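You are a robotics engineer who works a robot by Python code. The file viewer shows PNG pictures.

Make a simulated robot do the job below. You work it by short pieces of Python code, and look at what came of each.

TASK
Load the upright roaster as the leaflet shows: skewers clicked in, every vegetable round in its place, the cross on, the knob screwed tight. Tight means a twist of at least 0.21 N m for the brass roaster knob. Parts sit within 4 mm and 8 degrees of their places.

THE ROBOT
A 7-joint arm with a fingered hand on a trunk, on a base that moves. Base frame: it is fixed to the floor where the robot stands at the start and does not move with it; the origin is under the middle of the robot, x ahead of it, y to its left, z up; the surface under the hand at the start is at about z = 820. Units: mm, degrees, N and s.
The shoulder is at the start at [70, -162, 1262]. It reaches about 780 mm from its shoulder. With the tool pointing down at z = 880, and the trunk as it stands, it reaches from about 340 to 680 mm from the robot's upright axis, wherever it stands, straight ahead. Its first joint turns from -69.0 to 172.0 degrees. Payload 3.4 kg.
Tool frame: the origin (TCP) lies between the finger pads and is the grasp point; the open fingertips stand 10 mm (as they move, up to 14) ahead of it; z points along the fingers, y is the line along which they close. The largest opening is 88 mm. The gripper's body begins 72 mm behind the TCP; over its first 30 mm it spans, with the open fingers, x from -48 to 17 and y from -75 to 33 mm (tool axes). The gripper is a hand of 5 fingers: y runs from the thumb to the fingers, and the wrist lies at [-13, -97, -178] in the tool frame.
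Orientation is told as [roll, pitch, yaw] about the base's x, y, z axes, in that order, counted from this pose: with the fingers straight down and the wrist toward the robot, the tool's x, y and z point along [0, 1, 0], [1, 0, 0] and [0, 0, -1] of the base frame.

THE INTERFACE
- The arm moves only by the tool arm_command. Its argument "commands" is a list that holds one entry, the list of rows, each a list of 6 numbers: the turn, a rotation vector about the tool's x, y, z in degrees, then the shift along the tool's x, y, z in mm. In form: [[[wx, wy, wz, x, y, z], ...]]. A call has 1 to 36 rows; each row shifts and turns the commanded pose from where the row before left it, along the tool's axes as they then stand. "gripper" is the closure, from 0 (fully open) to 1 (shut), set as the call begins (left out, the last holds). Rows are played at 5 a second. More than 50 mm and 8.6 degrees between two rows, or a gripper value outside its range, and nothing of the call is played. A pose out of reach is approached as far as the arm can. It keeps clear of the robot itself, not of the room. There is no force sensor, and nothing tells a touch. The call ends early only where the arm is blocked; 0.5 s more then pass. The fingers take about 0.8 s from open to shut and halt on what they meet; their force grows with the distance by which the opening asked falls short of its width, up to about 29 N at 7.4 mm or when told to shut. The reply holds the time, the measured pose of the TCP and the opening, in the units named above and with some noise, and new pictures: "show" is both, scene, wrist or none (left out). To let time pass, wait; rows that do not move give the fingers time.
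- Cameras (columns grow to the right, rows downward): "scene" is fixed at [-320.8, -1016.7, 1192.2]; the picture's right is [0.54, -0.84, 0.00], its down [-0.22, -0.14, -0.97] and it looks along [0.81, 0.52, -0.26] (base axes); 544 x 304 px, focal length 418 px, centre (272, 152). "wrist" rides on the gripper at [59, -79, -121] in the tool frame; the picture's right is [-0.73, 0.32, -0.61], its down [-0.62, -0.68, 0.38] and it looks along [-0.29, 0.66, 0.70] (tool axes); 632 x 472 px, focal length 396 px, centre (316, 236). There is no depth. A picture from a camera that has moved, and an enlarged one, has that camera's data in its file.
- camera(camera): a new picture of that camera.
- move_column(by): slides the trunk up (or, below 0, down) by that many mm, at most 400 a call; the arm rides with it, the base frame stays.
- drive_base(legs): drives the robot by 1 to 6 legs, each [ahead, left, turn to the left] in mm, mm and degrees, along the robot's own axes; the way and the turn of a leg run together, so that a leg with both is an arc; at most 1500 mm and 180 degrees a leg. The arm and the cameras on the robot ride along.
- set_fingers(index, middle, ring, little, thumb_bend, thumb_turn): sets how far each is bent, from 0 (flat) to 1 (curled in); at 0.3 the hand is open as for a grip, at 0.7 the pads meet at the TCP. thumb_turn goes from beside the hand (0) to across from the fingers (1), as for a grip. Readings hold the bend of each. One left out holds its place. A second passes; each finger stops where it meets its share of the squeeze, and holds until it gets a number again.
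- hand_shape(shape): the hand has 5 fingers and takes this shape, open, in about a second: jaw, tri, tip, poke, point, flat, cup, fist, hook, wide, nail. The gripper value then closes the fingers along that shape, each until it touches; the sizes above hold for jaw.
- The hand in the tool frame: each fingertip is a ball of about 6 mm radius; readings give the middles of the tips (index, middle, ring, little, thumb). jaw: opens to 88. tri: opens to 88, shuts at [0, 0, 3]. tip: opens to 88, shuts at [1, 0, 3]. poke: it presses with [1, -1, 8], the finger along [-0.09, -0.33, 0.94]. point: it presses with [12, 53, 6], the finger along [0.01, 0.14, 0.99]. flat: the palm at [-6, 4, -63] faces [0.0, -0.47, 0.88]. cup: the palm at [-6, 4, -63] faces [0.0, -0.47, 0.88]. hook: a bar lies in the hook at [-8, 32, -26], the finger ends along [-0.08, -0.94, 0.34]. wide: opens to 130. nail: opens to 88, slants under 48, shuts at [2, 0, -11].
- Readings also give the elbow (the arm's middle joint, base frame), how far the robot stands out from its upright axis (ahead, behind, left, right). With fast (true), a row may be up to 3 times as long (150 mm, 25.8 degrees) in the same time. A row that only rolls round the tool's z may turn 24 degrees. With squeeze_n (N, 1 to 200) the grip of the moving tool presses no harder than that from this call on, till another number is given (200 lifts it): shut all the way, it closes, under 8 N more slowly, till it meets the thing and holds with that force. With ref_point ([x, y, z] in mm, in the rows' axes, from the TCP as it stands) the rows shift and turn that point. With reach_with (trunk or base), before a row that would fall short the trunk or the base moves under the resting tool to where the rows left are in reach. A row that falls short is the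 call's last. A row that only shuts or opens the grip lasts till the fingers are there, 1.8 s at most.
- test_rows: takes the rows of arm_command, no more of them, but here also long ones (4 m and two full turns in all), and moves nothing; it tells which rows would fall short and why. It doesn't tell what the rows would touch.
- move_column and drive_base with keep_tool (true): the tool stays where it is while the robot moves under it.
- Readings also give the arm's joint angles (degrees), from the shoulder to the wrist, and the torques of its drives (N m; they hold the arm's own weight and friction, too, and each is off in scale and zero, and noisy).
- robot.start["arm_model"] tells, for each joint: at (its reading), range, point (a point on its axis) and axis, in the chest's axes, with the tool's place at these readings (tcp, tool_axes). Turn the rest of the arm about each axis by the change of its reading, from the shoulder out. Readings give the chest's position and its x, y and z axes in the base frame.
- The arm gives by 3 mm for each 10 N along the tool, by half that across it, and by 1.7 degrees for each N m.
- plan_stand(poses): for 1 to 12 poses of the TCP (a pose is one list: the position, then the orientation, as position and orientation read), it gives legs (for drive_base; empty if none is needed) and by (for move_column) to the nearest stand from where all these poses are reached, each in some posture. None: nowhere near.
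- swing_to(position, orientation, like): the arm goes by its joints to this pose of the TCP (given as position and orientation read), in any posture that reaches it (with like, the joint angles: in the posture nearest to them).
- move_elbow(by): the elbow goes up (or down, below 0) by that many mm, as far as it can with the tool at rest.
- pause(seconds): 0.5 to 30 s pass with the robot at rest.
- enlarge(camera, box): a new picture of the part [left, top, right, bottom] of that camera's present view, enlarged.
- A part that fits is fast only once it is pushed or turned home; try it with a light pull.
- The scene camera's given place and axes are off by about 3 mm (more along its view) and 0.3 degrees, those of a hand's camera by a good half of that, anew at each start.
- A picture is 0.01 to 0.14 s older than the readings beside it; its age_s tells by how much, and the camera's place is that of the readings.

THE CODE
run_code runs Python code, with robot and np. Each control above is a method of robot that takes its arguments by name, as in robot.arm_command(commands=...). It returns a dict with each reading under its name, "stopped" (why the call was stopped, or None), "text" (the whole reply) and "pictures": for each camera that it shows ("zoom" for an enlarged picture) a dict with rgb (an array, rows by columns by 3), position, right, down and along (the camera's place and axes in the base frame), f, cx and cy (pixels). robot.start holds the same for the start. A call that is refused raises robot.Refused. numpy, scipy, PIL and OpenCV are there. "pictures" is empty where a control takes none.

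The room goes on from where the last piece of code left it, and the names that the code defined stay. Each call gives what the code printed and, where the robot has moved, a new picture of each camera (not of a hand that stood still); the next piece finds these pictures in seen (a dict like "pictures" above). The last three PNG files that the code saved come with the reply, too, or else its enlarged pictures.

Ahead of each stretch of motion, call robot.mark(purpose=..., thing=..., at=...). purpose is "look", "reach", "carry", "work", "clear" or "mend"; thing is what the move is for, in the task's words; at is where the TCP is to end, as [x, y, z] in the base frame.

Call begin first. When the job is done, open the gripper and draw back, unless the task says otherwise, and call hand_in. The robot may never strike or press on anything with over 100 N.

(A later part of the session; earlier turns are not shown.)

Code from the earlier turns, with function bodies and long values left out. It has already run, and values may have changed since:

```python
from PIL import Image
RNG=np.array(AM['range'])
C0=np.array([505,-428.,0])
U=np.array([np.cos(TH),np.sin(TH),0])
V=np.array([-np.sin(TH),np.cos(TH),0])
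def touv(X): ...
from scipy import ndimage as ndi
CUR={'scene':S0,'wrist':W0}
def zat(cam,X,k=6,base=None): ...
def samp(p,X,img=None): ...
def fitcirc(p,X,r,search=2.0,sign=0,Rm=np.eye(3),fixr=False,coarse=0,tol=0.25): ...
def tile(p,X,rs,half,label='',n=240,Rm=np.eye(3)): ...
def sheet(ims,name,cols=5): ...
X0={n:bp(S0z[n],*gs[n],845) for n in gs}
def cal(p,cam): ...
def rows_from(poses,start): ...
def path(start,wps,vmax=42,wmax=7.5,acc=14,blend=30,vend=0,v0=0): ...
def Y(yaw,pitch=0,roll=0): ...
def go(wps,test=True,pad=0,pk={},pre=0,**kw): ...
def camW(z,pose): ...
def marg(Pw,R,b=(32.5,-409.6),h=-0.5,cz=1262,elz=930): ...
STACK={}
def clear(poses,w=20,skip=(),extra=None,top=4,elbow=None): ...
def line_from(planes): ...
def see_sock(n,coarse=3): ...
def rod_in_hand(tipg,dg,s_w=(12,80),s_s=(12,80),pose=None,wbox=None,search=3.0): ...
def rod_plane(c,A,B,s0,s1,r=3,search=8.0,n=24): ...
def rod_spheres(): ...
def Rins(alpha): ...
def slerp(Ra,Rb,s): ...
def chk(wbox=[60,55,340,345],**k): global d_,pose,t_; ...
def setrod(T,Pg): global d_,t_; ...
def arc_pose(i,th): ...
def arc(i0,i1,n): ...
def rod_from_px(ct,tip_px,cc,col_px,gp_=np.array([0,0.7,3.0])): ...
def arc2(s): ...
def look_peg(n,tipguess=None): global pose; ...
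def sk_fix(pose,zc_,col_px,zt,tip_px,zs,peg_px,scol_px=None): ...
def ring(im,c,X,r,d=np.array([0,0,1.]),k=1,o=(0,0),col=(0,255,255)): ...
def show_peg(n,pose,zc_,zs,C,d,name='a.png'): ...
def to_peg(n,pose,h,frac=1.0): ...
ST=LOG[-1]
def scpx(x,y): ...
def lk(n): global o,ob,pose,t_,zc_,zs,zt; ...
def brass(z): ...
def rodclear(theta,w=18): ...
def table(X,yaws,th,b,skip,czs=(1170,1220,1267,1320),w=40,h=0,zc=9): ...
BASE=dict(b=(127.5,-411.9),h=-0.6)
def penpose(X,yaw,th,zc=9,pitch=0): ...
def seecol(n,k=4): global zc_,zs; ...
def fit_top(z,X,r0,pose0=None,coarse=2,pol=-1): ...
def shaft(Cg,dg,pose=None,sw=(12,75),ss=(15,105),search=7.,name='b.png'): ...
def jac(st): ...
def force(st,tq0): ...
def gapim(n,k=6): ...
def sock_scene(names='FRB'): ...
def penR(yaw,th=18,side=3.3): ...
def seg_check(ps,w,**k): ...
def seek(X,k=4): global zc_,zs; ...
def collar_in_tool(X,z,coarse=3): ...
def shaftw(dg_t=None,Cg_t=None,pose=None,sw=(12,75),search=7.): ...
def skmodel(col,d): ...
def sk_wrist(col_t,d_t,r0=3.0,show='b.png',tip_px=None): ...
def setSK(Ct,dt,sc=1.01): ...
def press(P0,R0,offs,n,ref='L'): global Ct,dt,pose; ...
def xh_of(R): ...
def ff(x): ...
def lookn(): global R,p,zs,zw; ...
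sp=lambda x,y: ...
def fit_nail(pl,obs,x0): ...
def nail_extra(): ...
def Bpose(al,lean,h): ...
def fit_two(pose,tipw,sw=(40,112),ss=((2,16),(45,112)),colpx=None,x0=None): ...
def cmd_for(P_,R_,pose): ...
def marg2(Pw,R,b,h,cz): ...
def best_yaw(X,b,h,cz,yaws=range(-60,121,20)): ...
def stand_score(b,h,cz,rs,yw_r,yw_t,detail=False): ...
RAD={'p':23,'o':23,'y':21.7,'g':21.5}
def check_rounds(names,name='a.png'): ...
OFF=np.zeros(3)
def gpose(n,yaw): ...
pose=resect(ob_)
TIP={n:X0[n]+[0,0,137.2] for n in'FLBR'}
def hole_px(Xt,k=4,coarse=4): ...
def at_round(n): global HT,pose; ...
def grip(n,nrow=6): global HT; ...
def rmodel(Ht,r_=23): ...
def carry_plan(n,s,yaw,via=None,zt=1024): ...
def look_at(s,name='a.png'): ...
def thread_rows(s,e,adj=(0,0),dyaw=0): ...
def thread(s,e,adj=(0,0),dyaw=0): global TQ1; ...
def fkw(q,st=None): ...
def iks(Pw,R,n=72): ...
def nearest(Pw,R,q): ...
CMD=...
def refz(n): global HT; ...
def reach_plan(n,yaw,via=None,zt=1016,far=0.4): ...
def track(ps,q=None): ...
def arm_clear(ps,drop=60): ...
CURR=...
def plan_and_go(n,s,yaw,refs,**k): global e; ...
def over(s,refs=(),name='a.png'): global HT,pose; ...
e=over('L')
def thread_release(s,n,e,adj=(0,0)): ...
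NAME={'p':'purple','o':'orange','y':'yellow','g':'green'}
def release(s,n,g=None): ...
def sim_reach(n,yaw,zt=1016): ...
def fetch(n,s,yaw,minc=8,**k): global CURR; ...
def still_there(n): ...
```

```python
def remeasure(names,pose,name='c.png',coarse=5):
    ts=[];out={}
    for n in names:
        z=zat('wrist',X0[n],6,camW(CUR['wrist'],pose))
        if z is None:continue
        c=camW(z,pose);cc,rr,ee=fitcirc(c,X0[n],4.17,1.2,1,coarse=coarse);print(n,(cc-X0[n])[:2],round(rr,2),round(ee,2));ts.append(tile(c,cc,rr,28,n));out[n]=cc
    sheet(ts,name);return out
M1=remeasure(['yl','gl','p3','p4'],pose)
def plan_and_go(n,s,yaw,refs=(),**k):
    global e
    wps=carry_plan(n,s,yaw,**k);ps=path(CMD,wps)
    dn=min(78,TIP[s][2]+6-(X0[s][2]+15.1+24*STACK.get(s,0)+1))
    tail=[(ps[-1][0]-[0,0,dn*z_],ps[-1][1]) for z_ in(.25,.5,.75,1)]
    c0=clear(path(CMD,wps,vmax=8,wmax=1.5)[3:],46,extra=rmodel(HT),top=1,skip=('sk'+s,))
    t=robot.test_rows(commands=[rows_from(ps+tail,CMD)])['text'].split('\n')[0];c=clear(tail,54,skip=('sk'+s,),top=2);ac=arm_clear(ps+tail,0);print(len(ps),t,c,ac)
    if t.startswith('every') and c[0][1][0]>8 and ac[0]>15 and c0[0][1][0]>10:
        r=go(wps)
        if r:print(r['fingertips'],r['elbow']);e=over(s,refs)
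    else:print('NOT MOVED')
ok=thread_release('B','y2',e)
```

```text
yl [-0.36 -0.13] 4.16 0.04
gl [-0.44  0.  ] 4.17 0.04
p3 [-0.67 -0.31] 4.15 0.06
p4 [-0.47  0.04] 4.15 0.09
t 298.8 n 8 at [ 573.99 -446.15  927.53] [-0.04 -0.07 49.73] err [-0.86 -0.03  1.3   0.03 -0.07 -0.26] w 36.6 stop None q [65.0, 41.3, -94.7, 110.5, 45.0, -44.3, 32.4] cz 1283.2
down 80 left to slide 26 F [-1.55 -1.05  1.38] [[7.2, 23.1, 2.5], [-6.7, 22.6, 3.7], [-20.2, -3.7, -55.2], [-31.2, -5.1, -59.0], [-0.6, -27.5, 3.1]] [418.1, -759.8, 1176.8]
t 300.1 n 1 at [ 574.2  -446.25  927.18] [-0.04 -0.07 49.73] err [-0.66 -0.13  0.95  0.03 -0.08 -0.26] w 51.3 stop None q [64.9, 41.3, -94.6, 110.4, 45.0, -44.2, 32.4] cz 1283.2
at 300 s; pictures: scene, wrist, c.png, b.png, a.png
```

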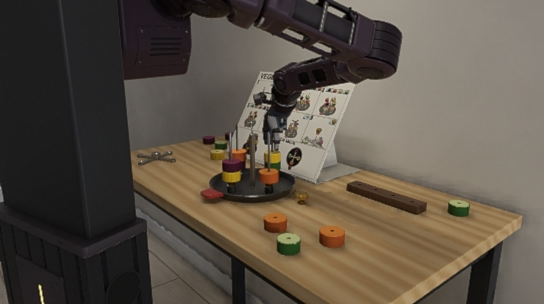

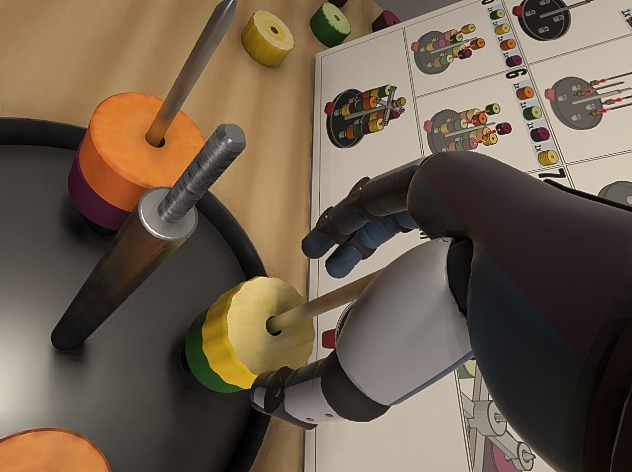

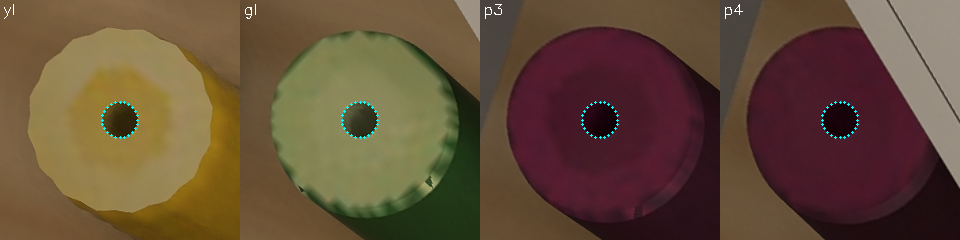

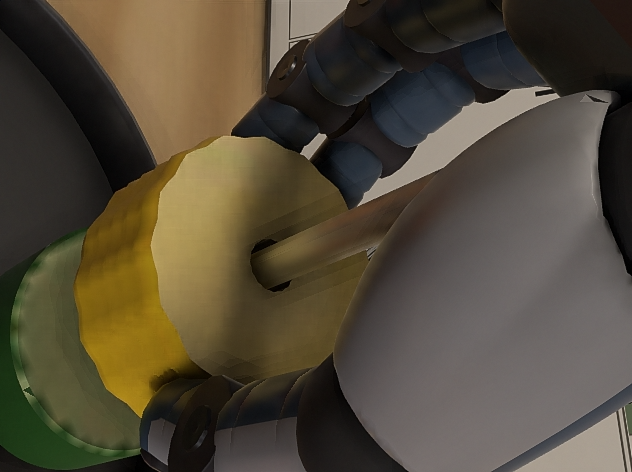

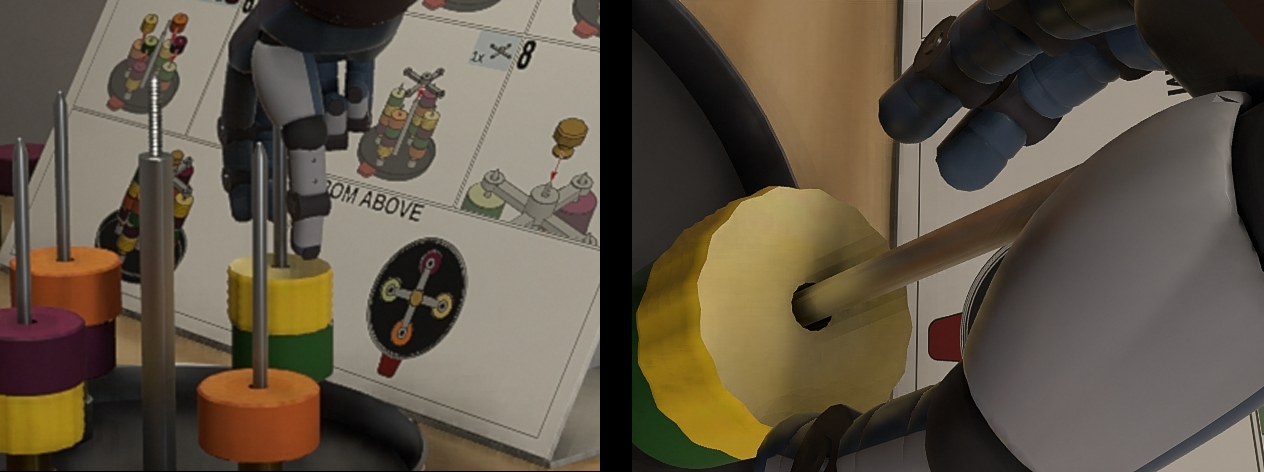

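```python
import inspect, time
r=robot.camera(camera='scene');im=r['pictures']['scene']['rgb'];Image.fromarray(im).resize((1632,912),Image.BICUBIC).save('a.png')
for yaw in (-40,-25,-10,10): sim_reach('g2',yaw)
```

```text
g2 -40 end [  68.   59. -119.   62.   42.  -26.   93.] max q6 -26.0 margin 20.0 elbow [ 357. -824. 1203.]
g2 -25 end [  66.   60. -117.   59.   52.  -13.   69.] max q6 -13.0 margin 21.0 elbow [ 349. -829. 1201.]
g2 -10 end [  58.   61. -102.   52.  113.  -12.  -11.] max q6 -11.0 margin 22.0 elbow [ 337. -830. 1185.]
g2 10 end [ 50.  56. -86.  35. 146. -32. -69.] max q6 -19.0 margin 18.0 elbow [ 347. -813. 1160.]
at 300 s; pictures: a.png
```

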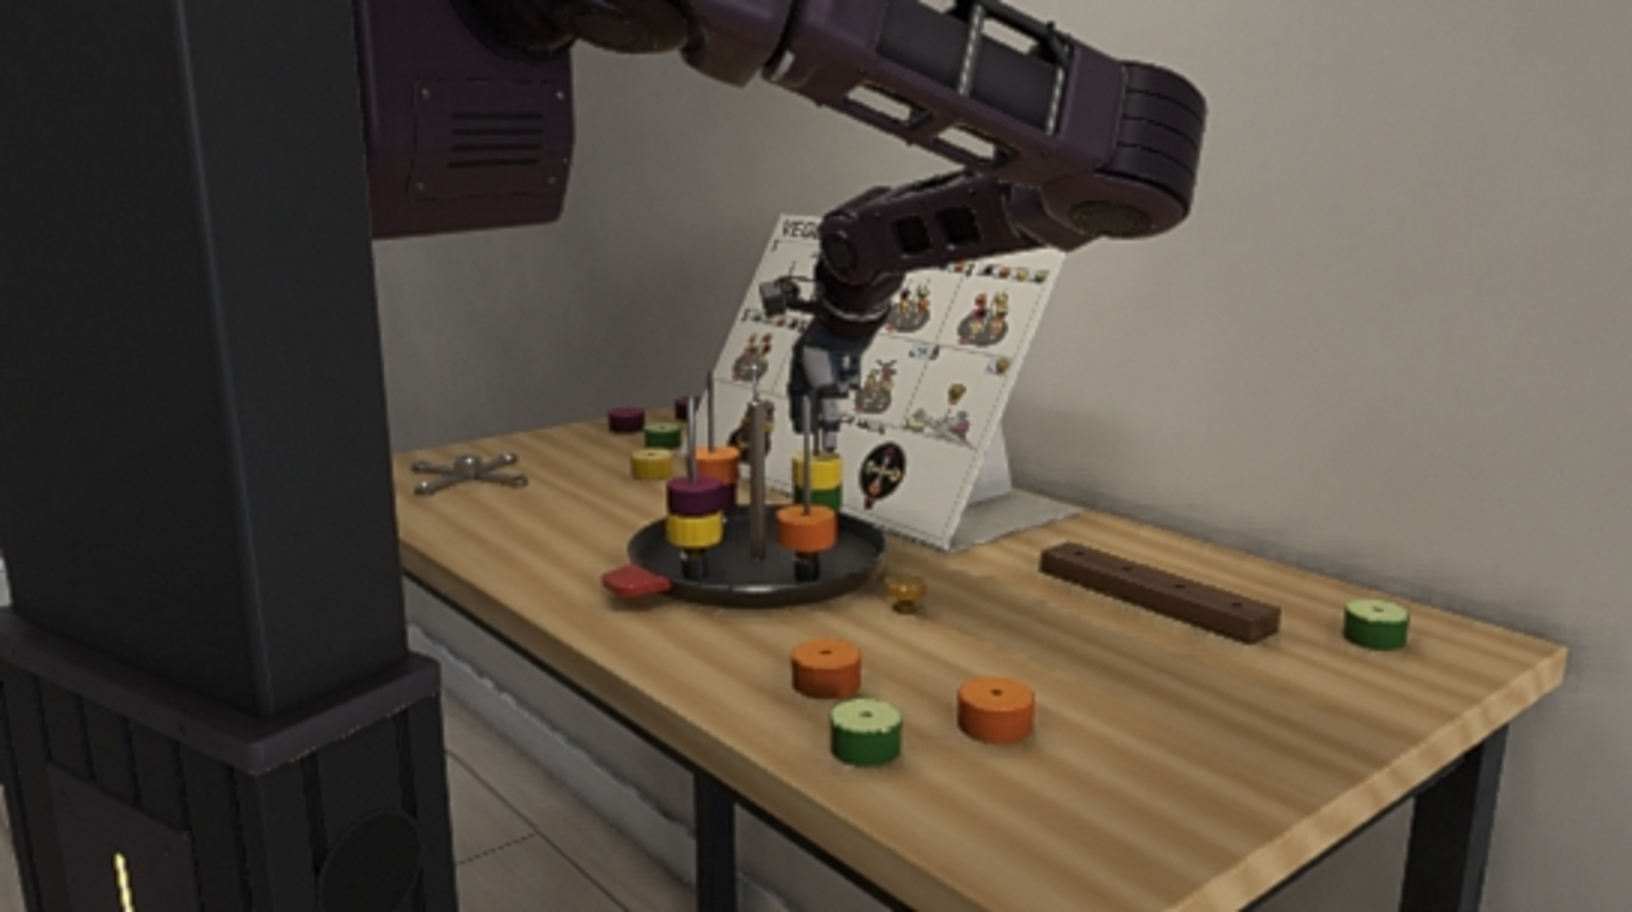

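```python
wps,Pg=reach_plan('g2',-30,via=[((580,-600,1016),0.35)],zt=1016)
print(arm_clear(path(CMD,wps),0))
```

```text
[('g2', (7.6, 58, (0, -36, 2))), ('table', (9.9, 58, (7, 36, 3))), ('skB', (35.1, 0, (7, 36, 3))), ('rackbar', (37.8, 58, (0, -40, -14))), ('skR', (62.4, 0, (0, -36, 2)))]
19 every row is in reach
(93, 'skR', 0, array([ 419., -760., 1178.]))
at 300 s; pictures: scene, wrist
```

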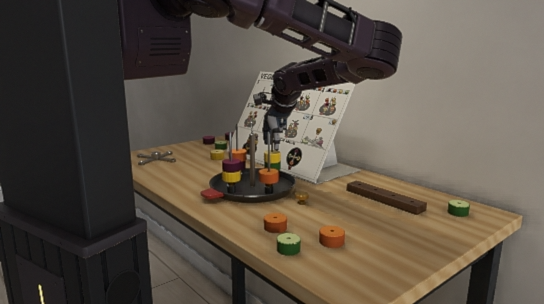

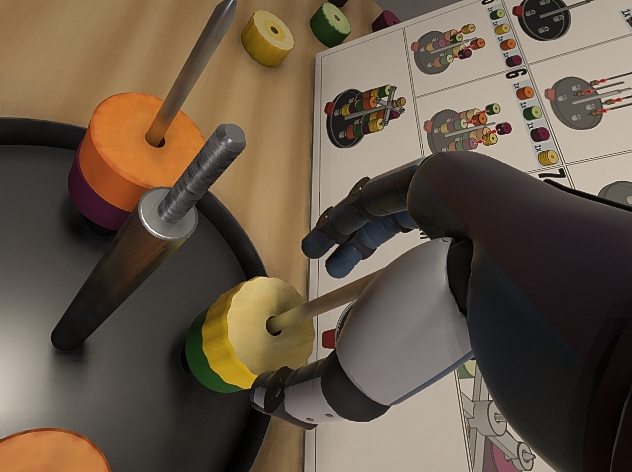

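```python
ok=fetch('g2','R',-30,via=[((580,-600,1016),0.35)],zt=1016,minc=7)
print(ok)
```

```text
[('g2', (7.6, 58, (0, -36, 2))), ('table', (9.9, 58, (7, 36, 3))), ('skB', (35.1, 0, (7, 36, 3))), ('rackbar', (37.8, 58, (0, -40, -14))), ('skR', (62.4, 0, (0, -36, 2)))]
19 every row is in reach
[('rackbar', (38.0, 66, (0, -40, -14))), ('post', (43.7, 0, (1, -37, -36))), ('skR', (47.4, 0, (0, -36, -45)))] (93, 'skR', 0, array([ 419., -760., 1178.]))
g2 scene hole off [-0.5 -1. ] contrast 0.39
t 304.4 n 19 at [ 622.68 -906.11  839.09] [  0.16   0.08 -30.19] err [-0.8  -0.06 -0.32  0.18 -0.01 -0.19] w 60.6 stop None q [52.8, 62.0, -91.2, 61.8, 46.6, -24.9, 65.5] cz 1282.5
[324.6, -835.1, 1176.6]
g2 hole in tool [ 0.72  1.22 -5.82] r 4.21 e 0.02
t 306.3 n 7 at [ 624.36 -905.62  838.27] [  0.16   0.09 -30.21] err [-0.38  0.68 -1.14  0.19  0.   -0.21] w 35.2 stop None q [53.0, 61.8, -91.3, 61.5, 47.0, -24.9, 65.1] cz 1282.5
[[6.4, 22.3, 3.0], [-6.8, 21.8, 3.8], [-20.6, -6.1, -50.7], [-30.2, -5.9, -55.7], [0.4, -25.9, 2.0]] hole [ 0.44 -0.64 -5.82] r 4.23 e 0.02
hole [ 0.46 -0.66 -5.86]
True
at 306 s; pictures: scene, wrist, c.png
```

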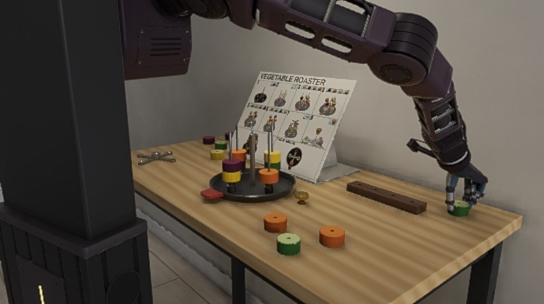

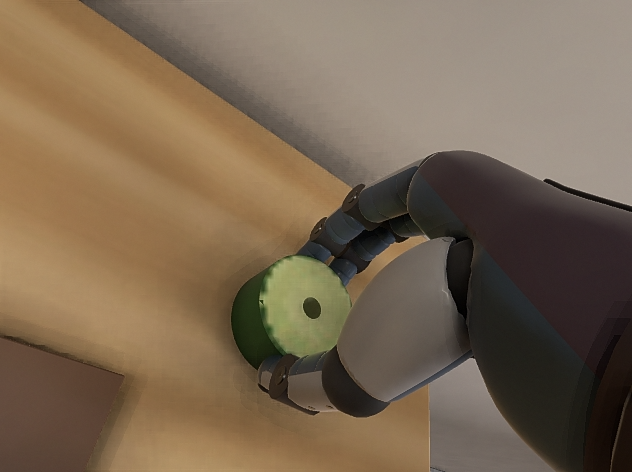

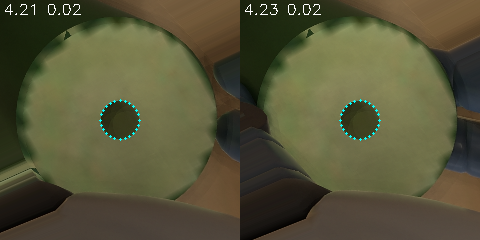

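```python
plan_and_go('g2','R',85,(),zt=1024)
```

```text
[('skR', (8.7, 76, (-14, 0, 12))), ('post', (26.0, 76, (-7, 32, -5))), ('rackbar', (43.4, 4, (12, -9, 12))), ('table', (48.2, 0, (15, 0, 12))), ('skF', (60.2, 76, (7, 29, 3)))]
20 every row is in reach [('post', (10.3, 3, (-6, 40, -25))), ('skF', (37.3, 3, (7, 33, 3)))] (111, 'skR', 23, array([ 360., -806., 1157.]))
t 311.2 n 20 at [ 491.58 -489.7  1005.12] [ 0.02 -0.08 84.93] err [ 0.24  0.19 -0.59  0.08  0.01 -0.07] w 34.8 stop None q [75.0, 56.1, -94.0, 125.0, 86.2, -46.3, -21.0] cz 1283.4
[[7.4, 23.1, 3.4], [-6.8, 21.8, 3.8], [-22.1, -3.7, -55.5], [-30.3, -4.2, -58.8], [0.4, -25.9, 2.0]] [381.7, -814.7, 1229.2]
hole in tool [ 0.78 -1.   -5.86] r 4.07 bottom-tip [-0.1  -0.09  5.41]
at 311 s; pictures: scene, wrist, a.png
```

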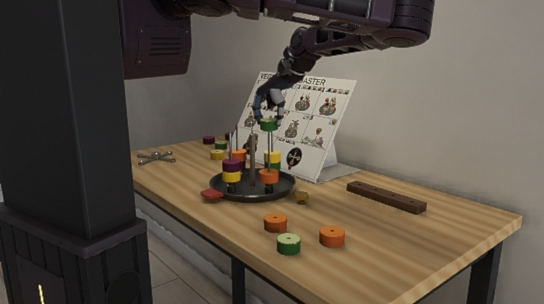

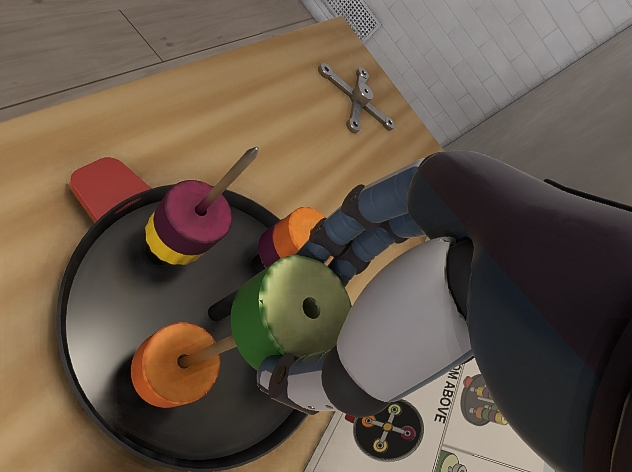

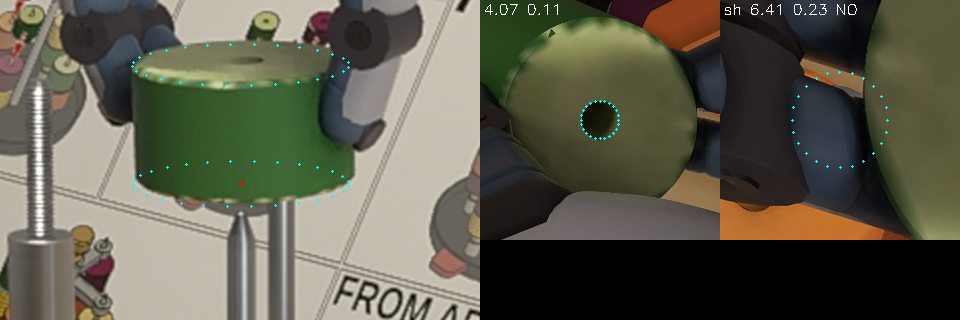

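```python
print(thread_release('R','g2',e))
```

```text
t 313.0 n 8 at [ 493.1  -489.05  928.96] [-0.02 -0.13 84.94] err [ 1.66  0.76  0.67  0.12 -0.03 -0.06] w 34.8 stop None q [65.3, 52.8, -97.2, 116.9, 79.5, -38.9, -25.9] cz 1283.4
down 77 left to slide 26 F [-0.38  1.07 -2.02] [[7.4, 23.1, 3.4], [-6.8, 21.8, 3.8], [-22.1, -3.7, -55.5], [-30.3, -4.2, -58.8], [0.4, -25.9, 2.0]] [382.3, -805.9, 1192.5]
t 314.4 n 1 at [ 493.1  -489.23  928.64] [-0.01 -0.12 84.93] err [ 1.66  0.57  0.35  0.11 -0.02 -0.07] w 51.3 stop None q [65.2, 52.8, -97.2, 116.8, 79.5, -38.9, -25.9] cz 1283.4
True
at 314 s; pictures: scene, wrist, b.png, a.png
```

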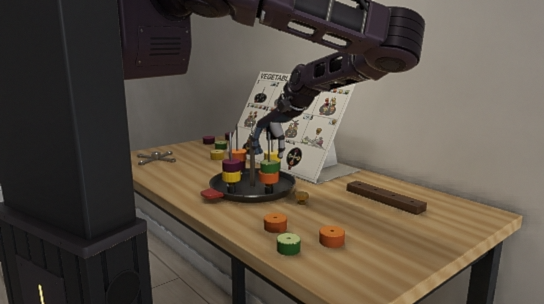

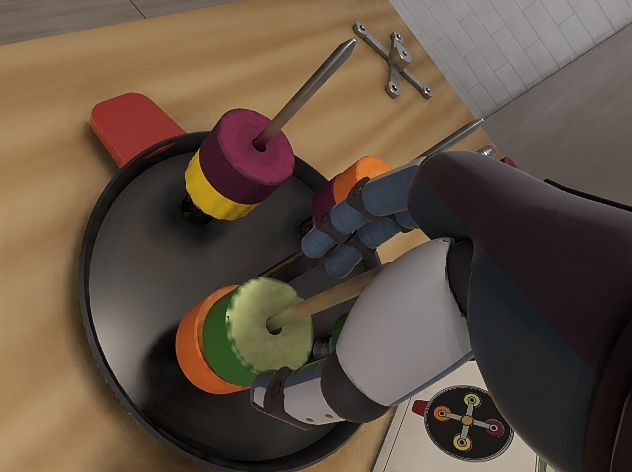

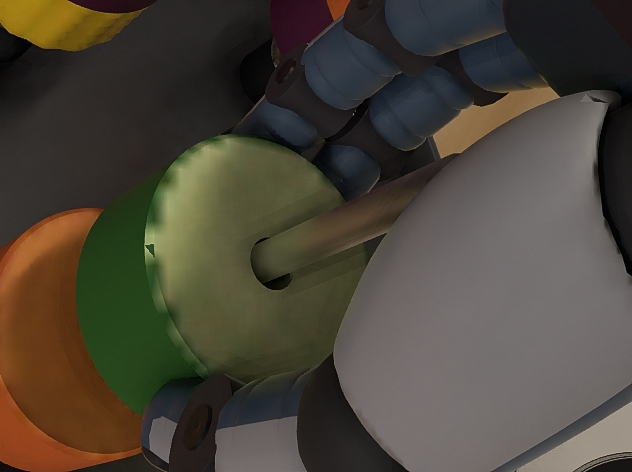

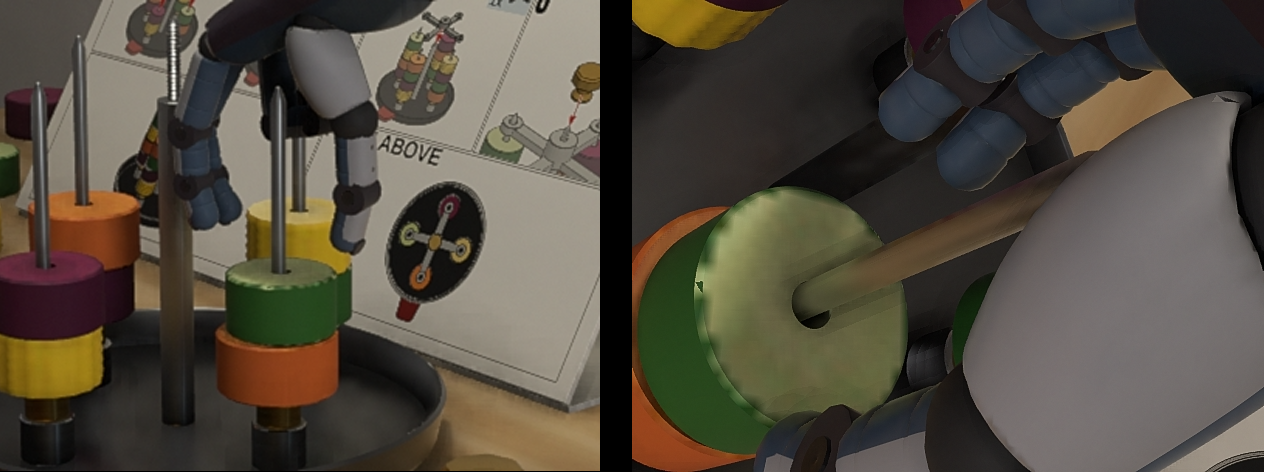

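```python
for yaw in (85,100,110): sim_reach('ga',yaw)
wps,Pg=reach_plan('ga',100,zt=1016)
print(clear(path(CMD,wps,vmax=8,wmax=1.5),58,top=4,skip=('ga','table','skR')),arm_clear(path(CMD,wps),0))
```

```text
ga 85 end [  29.   88. -102.  119.  121.  -13. -107.] max q6 -13.0 margin 2.0 elbow [ 208. -881. 1244.]
ga 100 end [  49.   85. -119.  118.  111.  -23. -106.] max q6 -23.0 margin 4.0 elbow [ 223. -879. 1240.]
ga 110 end [ -29.   79.  -29.  117.   96.  -44. -103.] max q6 -31.0 margin 6.0 elbow [ 178. -873. 1206.]
[('ga', (7.4, 35, (0, -36, 2))), ('table', (9.9, 36, (7, 36, 3))), ('skR', (34.6, 0, (-7, 36, 3))), ('ob', (34.7, 36, (0, -40, -14))), ('oa', (39.1, 36, (-35, 15, -36)))]
15 every row is in reach
[('post', (9.3, 0, (-6, 41, -25))), ('ob', (35.0, 44, (0, -40, -14))), ('oa', (39.1, 44, (-35, 15, -36))), ('skF', (39.6, 0, (7, 35, 3)))] (117, 'skR', 0, array([ 379., -808., 1196.]))
at 314 s; pictures: scene, wrist
```

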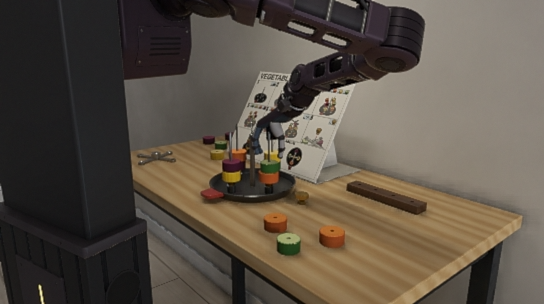

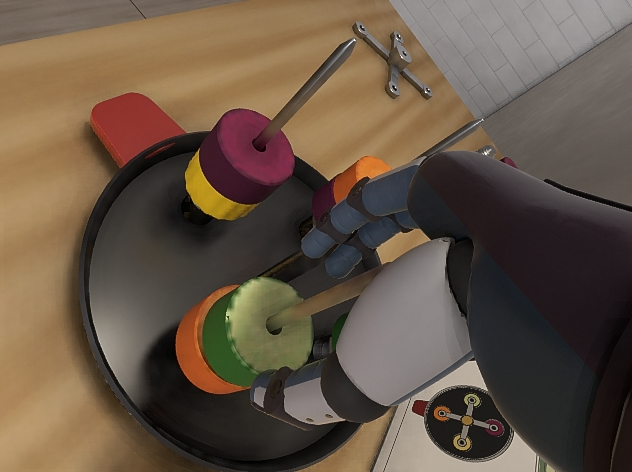

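```python
print(RNG.T)
for n in ('ga','ob','oa'):
  for yaw in (-60,-30,0,30,60,80,100,110,120,130):
    Pg,Rg=gpose(n,yaw);m,q,el=marg(Pg,Rg,cz=1283,**BASE);print(n,yaw,round(m),None if q is None else q.round(),None if el is None else el.round())
```

```text
[[ -66.  -23. -147.    2. -164.  -81. -172.]
 [ 170.  147.  147.  144.  164.   81.  172.]]
ga -60 8 [-54.   0.   6. 136. -29. -64.  66.] [ -38. -573. 1080.]
ga -30 9 [-48.  62. -35. 135. -36. -72. 111.] [  92. -836. 1160.]
ga 0 13 [  24.   79. -120.  131.  -49.  -65.  122.] [ 214. -870. 1201.]
ga 30 18 [-20.  86. -68. 126. -61. -34. 109.] [ 188. -878. 1236.]
ga 60 23 [ 10.  89. -91. 121. -88.  -9. 117.] [ 200. -880. 1250.]
ga 80 25 [ -28.   87.  -45.  119.  122.  -11. -106.] [ 196. -879. 1244.]
ga 100 27 [  30.   86.  -98.  117.  110.  -25. -106.] [ 216. -877. 1238.]
ga 110 27 [  40.   84. -107.  117.  106.  -32. -107.] [ 227. -876. 1233.]
ga 120 27 [  46.   82. -110.  117.  101.  -38. -109.] [ 238. -874. 1228.]
ga 130 27 [  48.   80. -111.  117.   97.  -44. -111.] [ 249. -871. 1222.]
ob -60 12 [-35.  -4.  21. 131. -16. -69.  44.] [  41. -558. 1015.]
ob -30 14 [-43.   5.  24. 130.  10. -55.  18.] [   8. -610. 1040.]
ob 0 20 [-42.   9.  33. 124.  43. -56. -26.] [  12. -632. 1041.]
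ob 30 22 [-43.  24.  30. 117.  66. -59. -53.] [  24. -708. 1065.]
ob 60 35 [  39.   89. -106.  109.  -10.   12.   47.] [ 210. -880. 1252.]
ob 80 37 [ -22.   84.  -35.  105.  127.  -31. -108.] [ 197. -877. 1230.]
ob 100 38 [  40.   83.  -97.  102.  126.  -40. -118.] [ 234. -875. 1231.]
ob 110 35 [  46.   81. -101.  101.  121.  -46. -121.] [ 245. -872. 1227.]
ob 120 29 [  49.   79. -103.  100.  116.  -52. -124.] [ 256. -870. 1222.]
ob 130 27 [  65.   76. -120.  100.  116.  -53. -128.] [ 279. -865. 1228.]
oa -60 3 [-40.  -2. -10. 133. -42. -78.  67.] [  20. -553. 1029.]
oa -30 8 [-47.  -0.  -1. 136. -22. -57.  36.] [ -10. -567. 1052.]
oa 0 9 [-48.   1.  10. 135.  14. -51.  -9.] [ -14. -581. 1056.]
oa 30 13 [-42.   4.  19. 131.  42. -65. -48.] [   9. -600. 1038.]
oa 60 18 [  50.   76. -122.  126.  -18.  -17.   57.] [ 259. -866. 1211.]
oa 80 22 [  58.   75. -125.  122.   54.  -10.  -25.] [ 274. -864. 1214.]
oa 100 25 [  50.   73. -110.  119.   91.  -26.  -75.] [ 277. -860. 1202.]
oa 110 27 [  52.   71. -110.  117.   95.  -33.  -84.] [ 289. -855. 1198.]
oa 120 28 [  54.   68. -110.  116.   96.  -40.  -90.] [ 301. -849. 1193.]
oa 130 29 [  55.   66. -110.  115.   96.  -47.  -96.] [ 313. -843. 1188.]
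at 314 s; pictures: none, as the robot has not moved
```

```python
ok=fetch('ga','F',103,zt=1016)
print(ok)
```

```text
[('ga', (7.5, 35, (0, -36, 2))), ('table', (9.9, 36, (7, 36, 3))), ('ob', (32.8, 36, (0, -40, -14))), ('skR', (34.8, 0, (-7, 36, 3))), ('oa', (38.6, 36, (-35, 15, -36)))]
15 every row is in reach
[('post', (9.3, 0, (-6, 41, -25))), ('ob', (33.2, 44, (0, -40, -14))), ('oa', (38.6, 44, (-35, 15, -36)))] (117, 'skR', 0, array([ 379., -808., 1196.]))
ga scene hole off [-0.5 -1. ] contrast 0.38
t 318.6 n 15 at [ 276.86 -673.04  839.08] [  0.14   0.05 102.71] err [ 0.62  0.15 -0.33 -0.08  0.12 -0.29] w 60.4 stop None q [46.3, 84.5, -113.7, 118.1, 106.9, -25.9, -103.0] cz 1281.8
[223.8, -879.1, 1233.3]
ga hole in tool [-0.19  0.85 -5.83] r 4.11 e 0.07
t 320.8 n 7 at [ 276.85 -673.03  839.04] [  0.13   0.05 102.72] err [ 0.33 -0.78 -0.37 -0.08  0.12 -0.28] w 37.0 stop None q [46.3, 84.5, -113.7, 118.0, 106.9, -25.8, -103.0] cz 1281.8
[[7.8, 23.6, 3.8], [-6.9, 24.0, 3.6], [-20.2, -6.3, -51.4], [-29.5, -7.2, -57.4], [-0.3, -25.5, 1.4]] hole [ 0.73  0.33 -5.83] r 4.11 e 0.08
hole [ 0.64  0.45 -5.65]
True
at 321 s; pictures: scene, wrist, c.png
```

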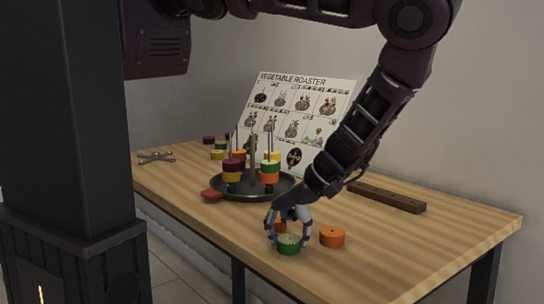

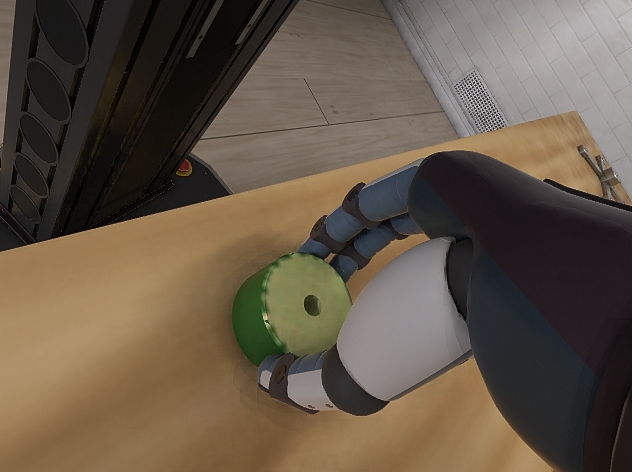

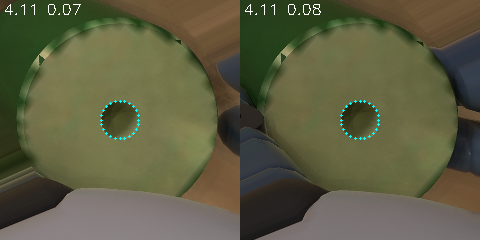

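```python
plan_and_go('ga','F',88,(),zt=1024)
```

```text
[('skF', (8.7, 44, (-14, 0, 12))), ('post', (40.8, 44, (-14, 0, 12))), ('oa', (46.4, 2, (-11, 9, 12))), ('table', (51.0, 0, (15, 0, 12))), ('ob', (56.4, 0, (-4, -13, 12)))]
13 would fall short: row 7, 8 (row 7: joint 4 at its end (1 is at the shoulder); short by 33.0 mm and 2.0 degrees; another posture of the arm reaches the last pose; with reach_with the robot looks for a place from which the rows are in reach) [('post', (20.1, 3, (-28, -14, -83))), ('skR', (40.2, 3, (0, -33, 2)))] (84, 'skR', 16, array([ 334., -731., 1053.]))
NOT MOVED
at 321 s; pictures: scene, wrist
```

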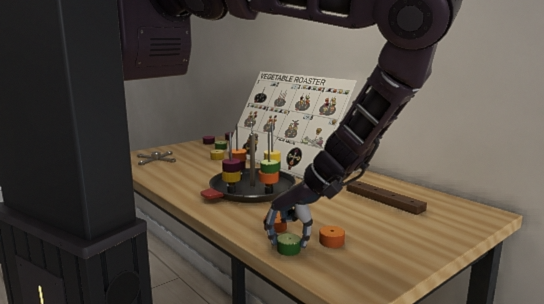

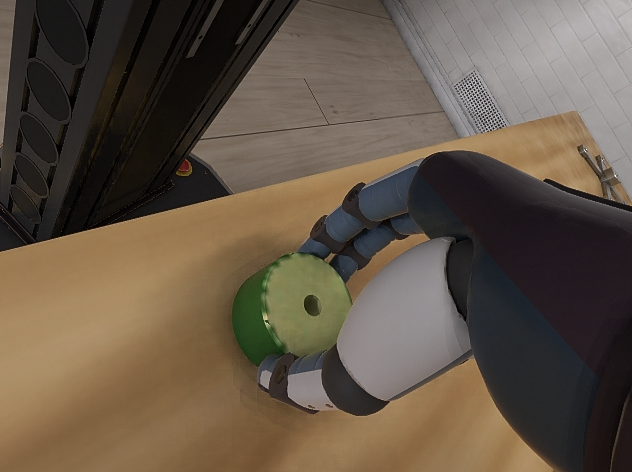

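```python
def carry2(n,s,yaw,mid,zt=1022):
    R=Y(yaw);Pt=TIP[s]+[0,0,30]-R@HT+OFF;P0=CMD[0]
    wps=[(P0+[0,0,45],CMD[1],22,25)]+[(np.array(v,float),slerp(CMD[1],R,k),None,45) for v,k in mid]
    u=(np.array(mid[-1][0])-Pt)*[1,1,0];u/=np.linalg.norm(u)
    wps+=[(np.r_[(Pt+u*4)[:2],zt],R,None,12),(Pt,R,12)]
    return wps
def chk(wps,s):
    ps=path(CMD,wps);dn=min(78,TIP[s][2]+6-(X0[s][2]+15.1+24*STACK.get(s,0)+1))
    tail=[(ps[-1][0]-[0,0,dn*z_],ps[-1][1]) for z_ in(.25,.5,.75,1)]
    c0=clear(path(CMD,wps,vmax=8,wmax=1.5)[3:],46,extra=rmodel(HT),top=3)
    t=robot.test_rows(commands=[rows_from(ps+tail,CMD)])['text'].split('\n')[0];c=clear(tail,54,skip=('sk'+s,),top=2);ac=arm_clear(ps+tail,0)
    print(len(ps),t[:120],c0,c,ac)
for mid in ([((395,-570,965),0.3),((425,-475,1018),0.7)],[((410,-560,965),0.3),((438,-470,1018),0.7)]):
    chk(carry2('ga','F',88,mid),'F')
```

```text
13 every row is in reach [('skF', (8.7, 44, (-14, 0, 12))), ('post', (40.8, 44, (-14, 0, 12))), ('oa', (41.3, 3, (-11, 9, 12)))] [('post', (20.1, 3, (-28, -14, -83))), ('skR', (40.2, 3, (0, -33, 2)))] (84, 'skR', 16, array([ 413., -758., 1161.]))
13 every row is in reach [('skF', (8.7, 44, (-14, 0, 12))), ('skR', (35.3, 33, (-14, 0, 12))), ('oa', (39.7, 3, (-11, 9, 12)))] [('post', (20.1, 3, (-28, -14, -83))), ('skR', (40.2, 3, (0, -33, 2)))] (84, 'skR', 16, array([ 395., -759., 1134.]))
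at 321 s; pictures: scene, wrist
```

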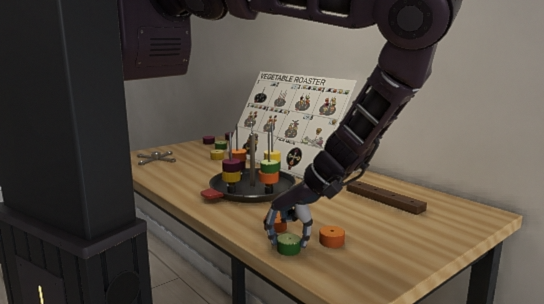

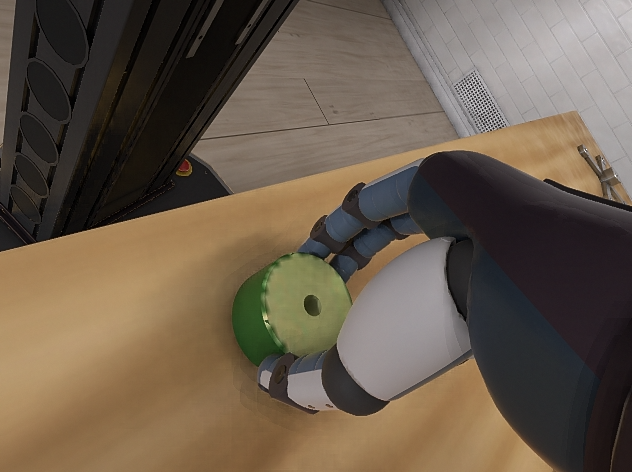

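```python
r=go(carry2('ga','F',88,[((400,-566,965),0.3),((430,-473,1018),0.7)]))
print(r['fingertips'],r['elbow']);e=over('F',())
```

```text
t 324.6 n 13 at [ 447.82 -407.05 1005.62] [ 0.12 -0.12 87.9 ] err [-0.37  1.06 -0.29  0.13  0.12 -0.1 ] w 36.8 stop None q [74.7, 42.2, -95.7, 131.7, 69.2, -48.8, 3.0] cz 1279.8
[[7.8, 23.6, 3.8], [-6.9, 24.0, 3.6], [-21.3, -4.1, -54.4], [-30.8, -4.6, -59.3], [-0.3, -25.5, 1.4]] [428.5, -761.7, 1215.5]
hole in tool [ 0.78  0.22 -5.65] r 4.12 bottom-tip [-0.56  0.88  5.71]
at 325 s; pictures: scene, wrist, a.png
```

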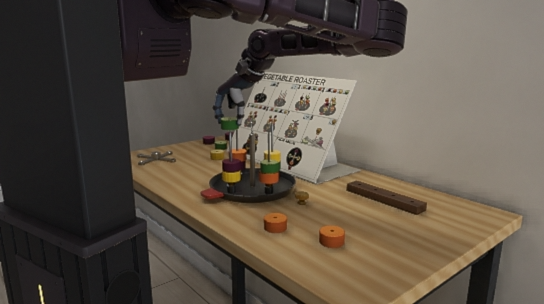

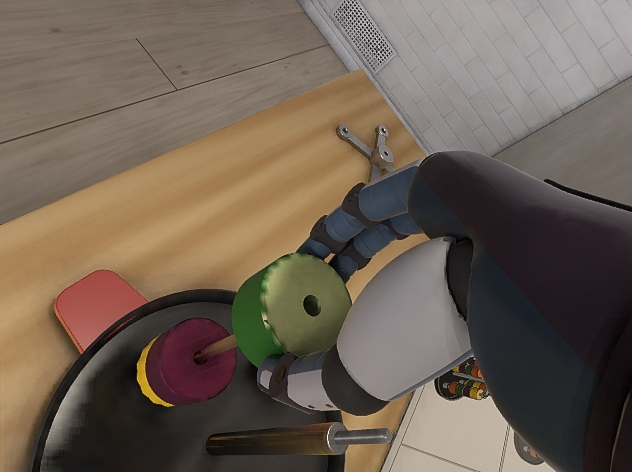

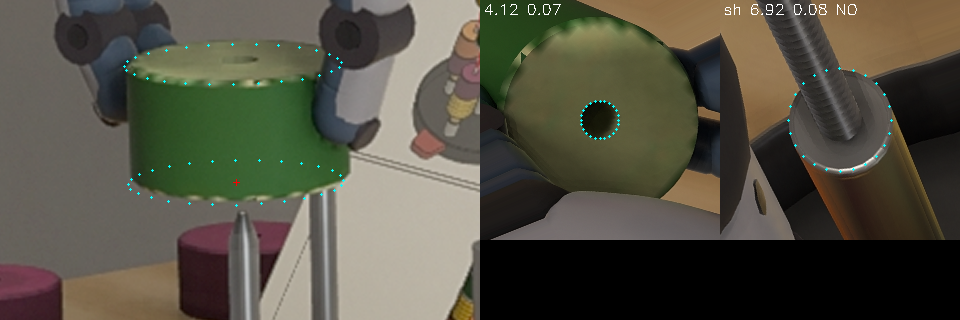

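```python
print(thread_release('F','ga',e))
```

```text
t 326.6 n 8 at [ 448.3  -407.83  927.74] [ 0.16 -0.13 87.85] err [-0.45  1.16 -0.45  0.14  0.16 -0.15] w 36.8 stop None q [64.6, 40.7, -100.0, 123.4, 60.1, -42.5, -1.8] cz 1279.8
down 78 left to slide 2 F [-1.29 -1.2   1.83] [[7.8, 23.6, 3.8], [-6.9, 24.0, 3.6], [-21.3, -4.1, -54.4], [-30.8, -4.6, -59.3], [-0.3, -25.5, 1.4]] [417.4, -753.5, 1167.3]
t 328.0 n 1 at [ 448.46 -407.96  928.1 ] [ 0.15 -0.12 87.83] err [-0.3   1.02 -0.1   0.13  0.14 -0.17] w 51.2 stop None q [64.7, 40.7, -100.0, 123.4, 60.1, -42.6, -1.8] cz 1279.8
True
at 328 s; pictures: scene, wrist, b.png, a.png
```

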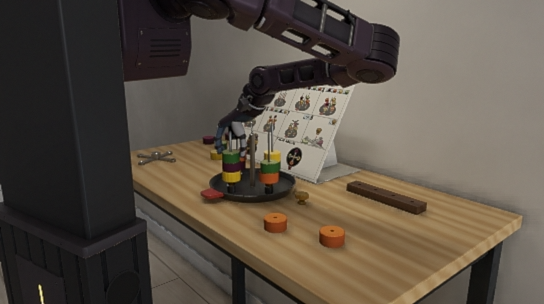

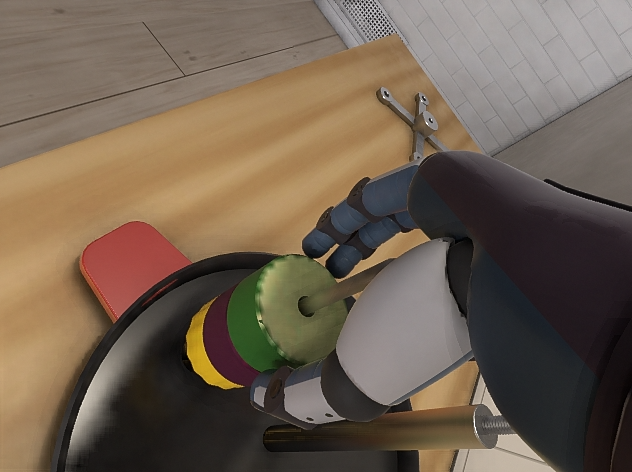

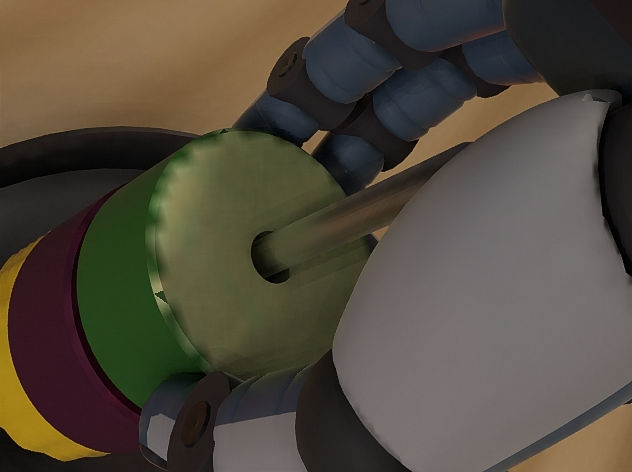

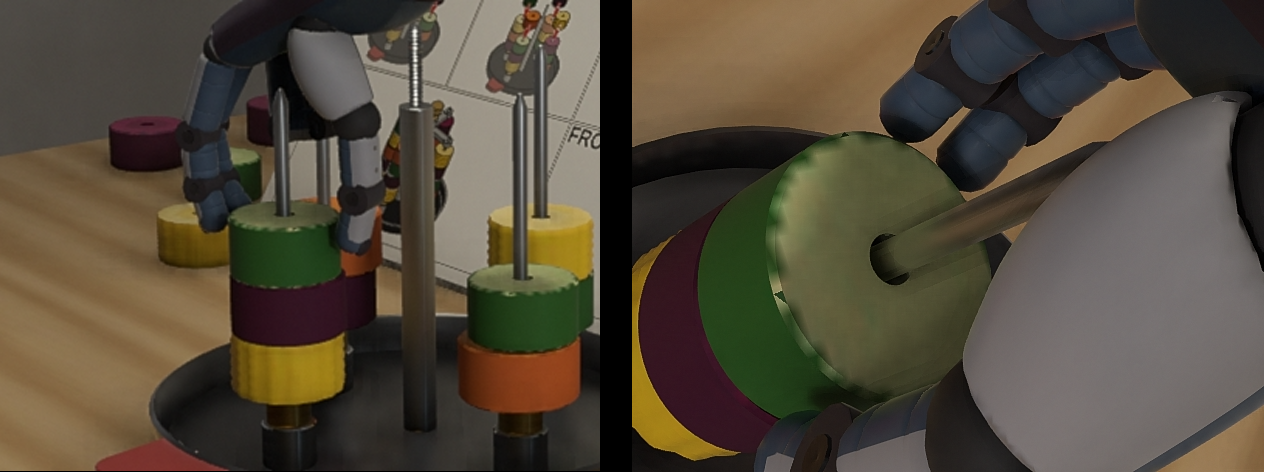

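```python
via=[((430,-473,1012),0.3),((400,-590,965),0.7)]
wps,Pg=reach_plan('ob',88,via=via,zt=1012)
print(clear(path(CMD,wps,vmax=8,wmax=1.5),58,top=4,skip=('ob','table','skF')),arm_clear(path(CMD,wps),0))
```

```text
[('ob', (7.3, 40, (0, -36, 2))), ('table', (9.9, 41, (7, 36, 3))), ('skF', (22.8, 0, (-7, 36, 3))), ('skR', (53.1, 8, (-35, 15, -36))), ('oa', (53.1, 41, (8, 42, -25)))]
16 every row is in reach
[('post', (20.2, 0, (-32, -3, -36))), ('skR', (41.3, 0, (0, -35, 2))), ('skL', (44.7, 0, (-35, 15, -48))), ('oa', (53.6, 49, (8, 41, -25)))] (91, 'skR', 0, array([ 419., -759., 1173.]))
at 328 s; pictures: scene, wrist
```

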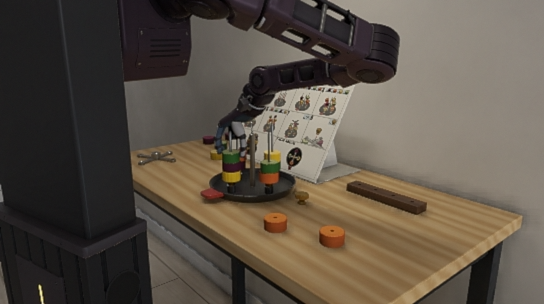

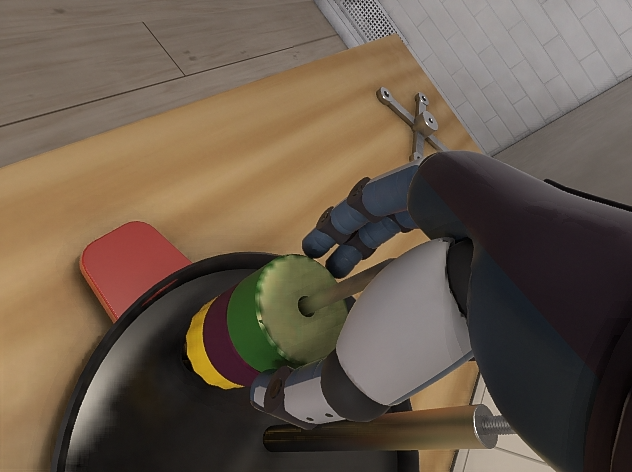

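```python
ok=fetch('ob','B',88,via=via,zt=1012);print(ok)
```

```text
[('ob', (7.3, 40, (0, -36, 2))), ('table', (9.9, 41, (7, 36, 3))), ('skF', (22.8, 0, (-7, 36, 3))), ('skR', (53.1, 8, (-35, 15, -36))), ('oa', (53.1, 41, (8, 42, -25)))]
16 every row is in reach
[('post', (20.2, 0, (-32, -3, -36))), ('skR', (41.3, 0, (0, -35, 2))), ('skL', (44.7, 0, (-35, 15, -48)))] (91, 'skR', 0, array([ 419., -759., 1173.]))
ob scene hole off [-0.5 -1. ] contrast 0.33
t 332.4 n 16 at [ 347.11 -725.91  838.37] [ 0.13 -0.13 87.82] err [-0.03  1.27 -1.03  0.14  0.13 -0.18] w 61.6 stop None q [51.7, 84.5, -111.4, 104.2, 133.2, -30.8, -115.3] cz 1280.3
[230.8, -878.0, 1240.3]
ob hole in tool [-0.1   0.34 -6.53] r 4.12 e 0.06
t 334.8 n 7 at [ 347.22 -725.79  838.24] [ 0.07 -0.14 87.83] err [-0.34  1.05 -1.17  0.14  0.07 -0.17] w 41.1 stop None q [51.7, 84.5, -111.4, 104.2, 133.2, -30.7, -115.3] cz 1280.3
[[6.8, 26.9, 2.4], [-6.9, 26.1, 2.5], [-21.2, -5.0, -53.3], [-30.8, -6.7, -57.9], [0.3, -26.6, 2.2]] hole [ 1.13  0.35 -6.53] r 4.14 e 0.07
hole [ 0.94  0.61 -6.17]
True
at 335 s; pictures: scene, wrist, c.png
```

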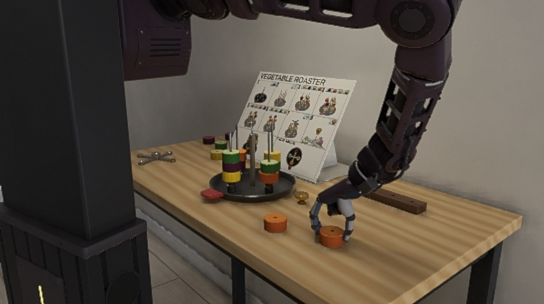

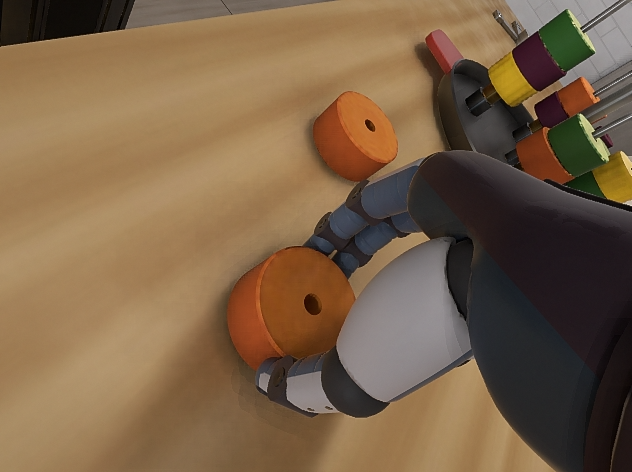

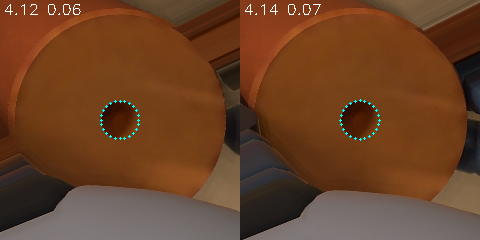

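```python
w_=carry2('ob','B',55,[((445,-625,970),0.3),((530,-520,1020),0.75)]);chk(w_,'B')
print({n:np.round(touv(X0[n]),0) for n in ('yl','gl','p3','p4','yh','cross','oa','knob','tip','F','L','B','R')},C0,U,V)
print(ST['text'])
print(touv(np.r_[BASE['b'],0]))
```

```text
14 every row is in reach [('skB', (8.7, 48, (-14, 0, 11))), ('ob', (26.4, 0, (15, 0, 11))), ('skR', (28.8, 35, (13, 9, 11)))] [('skR', (40.1, 3, (0, -33, 2))), ('post', (47.4, 3, (0, -35, -45)))] (91, 'skR', 17, array([ 435., -758., 1208.]))
{'yl': array([ 83., 297., 845.]), 'gl': array([158., 393., 845.]), 'p3': array([167., 489., 845.]), 'p4': array([264., 489., 845.]), 'yh': array([257., 418., 845.]), 'cross': array([-71., 422., 841.]), 'oa': array([-102., -218.,  845.]), 'knob': array([  32., -153.,  845.]), 'tip': array([  5.,   2., 998.]), 'F': array([-61.,   2., 844.]), 'L': array([  5.,  68., 844.]), 'B': array([ 71.,   3., 844.]), 'R': array([  6., -64., 844.])} [ 505. -428.    0.] [ 0.95 -0.31  0.  ] [0.31 0.95 0.  ]
time: 334.8
position: [346.9, -725.8, 838.3]
orientation: [0.1, -0.1, 87.8]
grip_width: 41.1
shape: tri
bend: [0.51, 0.52, 1.0, 1.0, 0.51, 1.0]
fingertips: [[6.8, 26.9, 2.4], [-6.9, 26.1, 2.5], [-21.2, -5.0, -53.3], [-30.8, -6.7, -57.9], [0.3, -26.6, 2.2]]
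joint angles: [51.7, 84.5, -111.4, 104.2, 133.2, -30.7, -115.3]
joint torques: [3.47, 6.66, 2.12, 0.53, 0.2, -0.18, -0.02]
elbow: [230.8, -878.0, 1240.3]
joints allow a turn about the tool's z of: [20.0, -160.0]
trunk travel left (down, up): [-768.0, 172.0]
robot x, y, heading: [128.1, -416.0, -0.6]
stands out: [288.0, 261.0, 261.0, 529.0]
chest position: [126.0, -415.5, 1280.3]
chest axes: [[0.9999, -0.0113, 0.0001], [0.0113, 0.9999, 0.0025], [-0.0001, -0.0025, 1.0]]
[-364.   -101.34    0.  ]
at 335 s; pictures: scene, wrist
```

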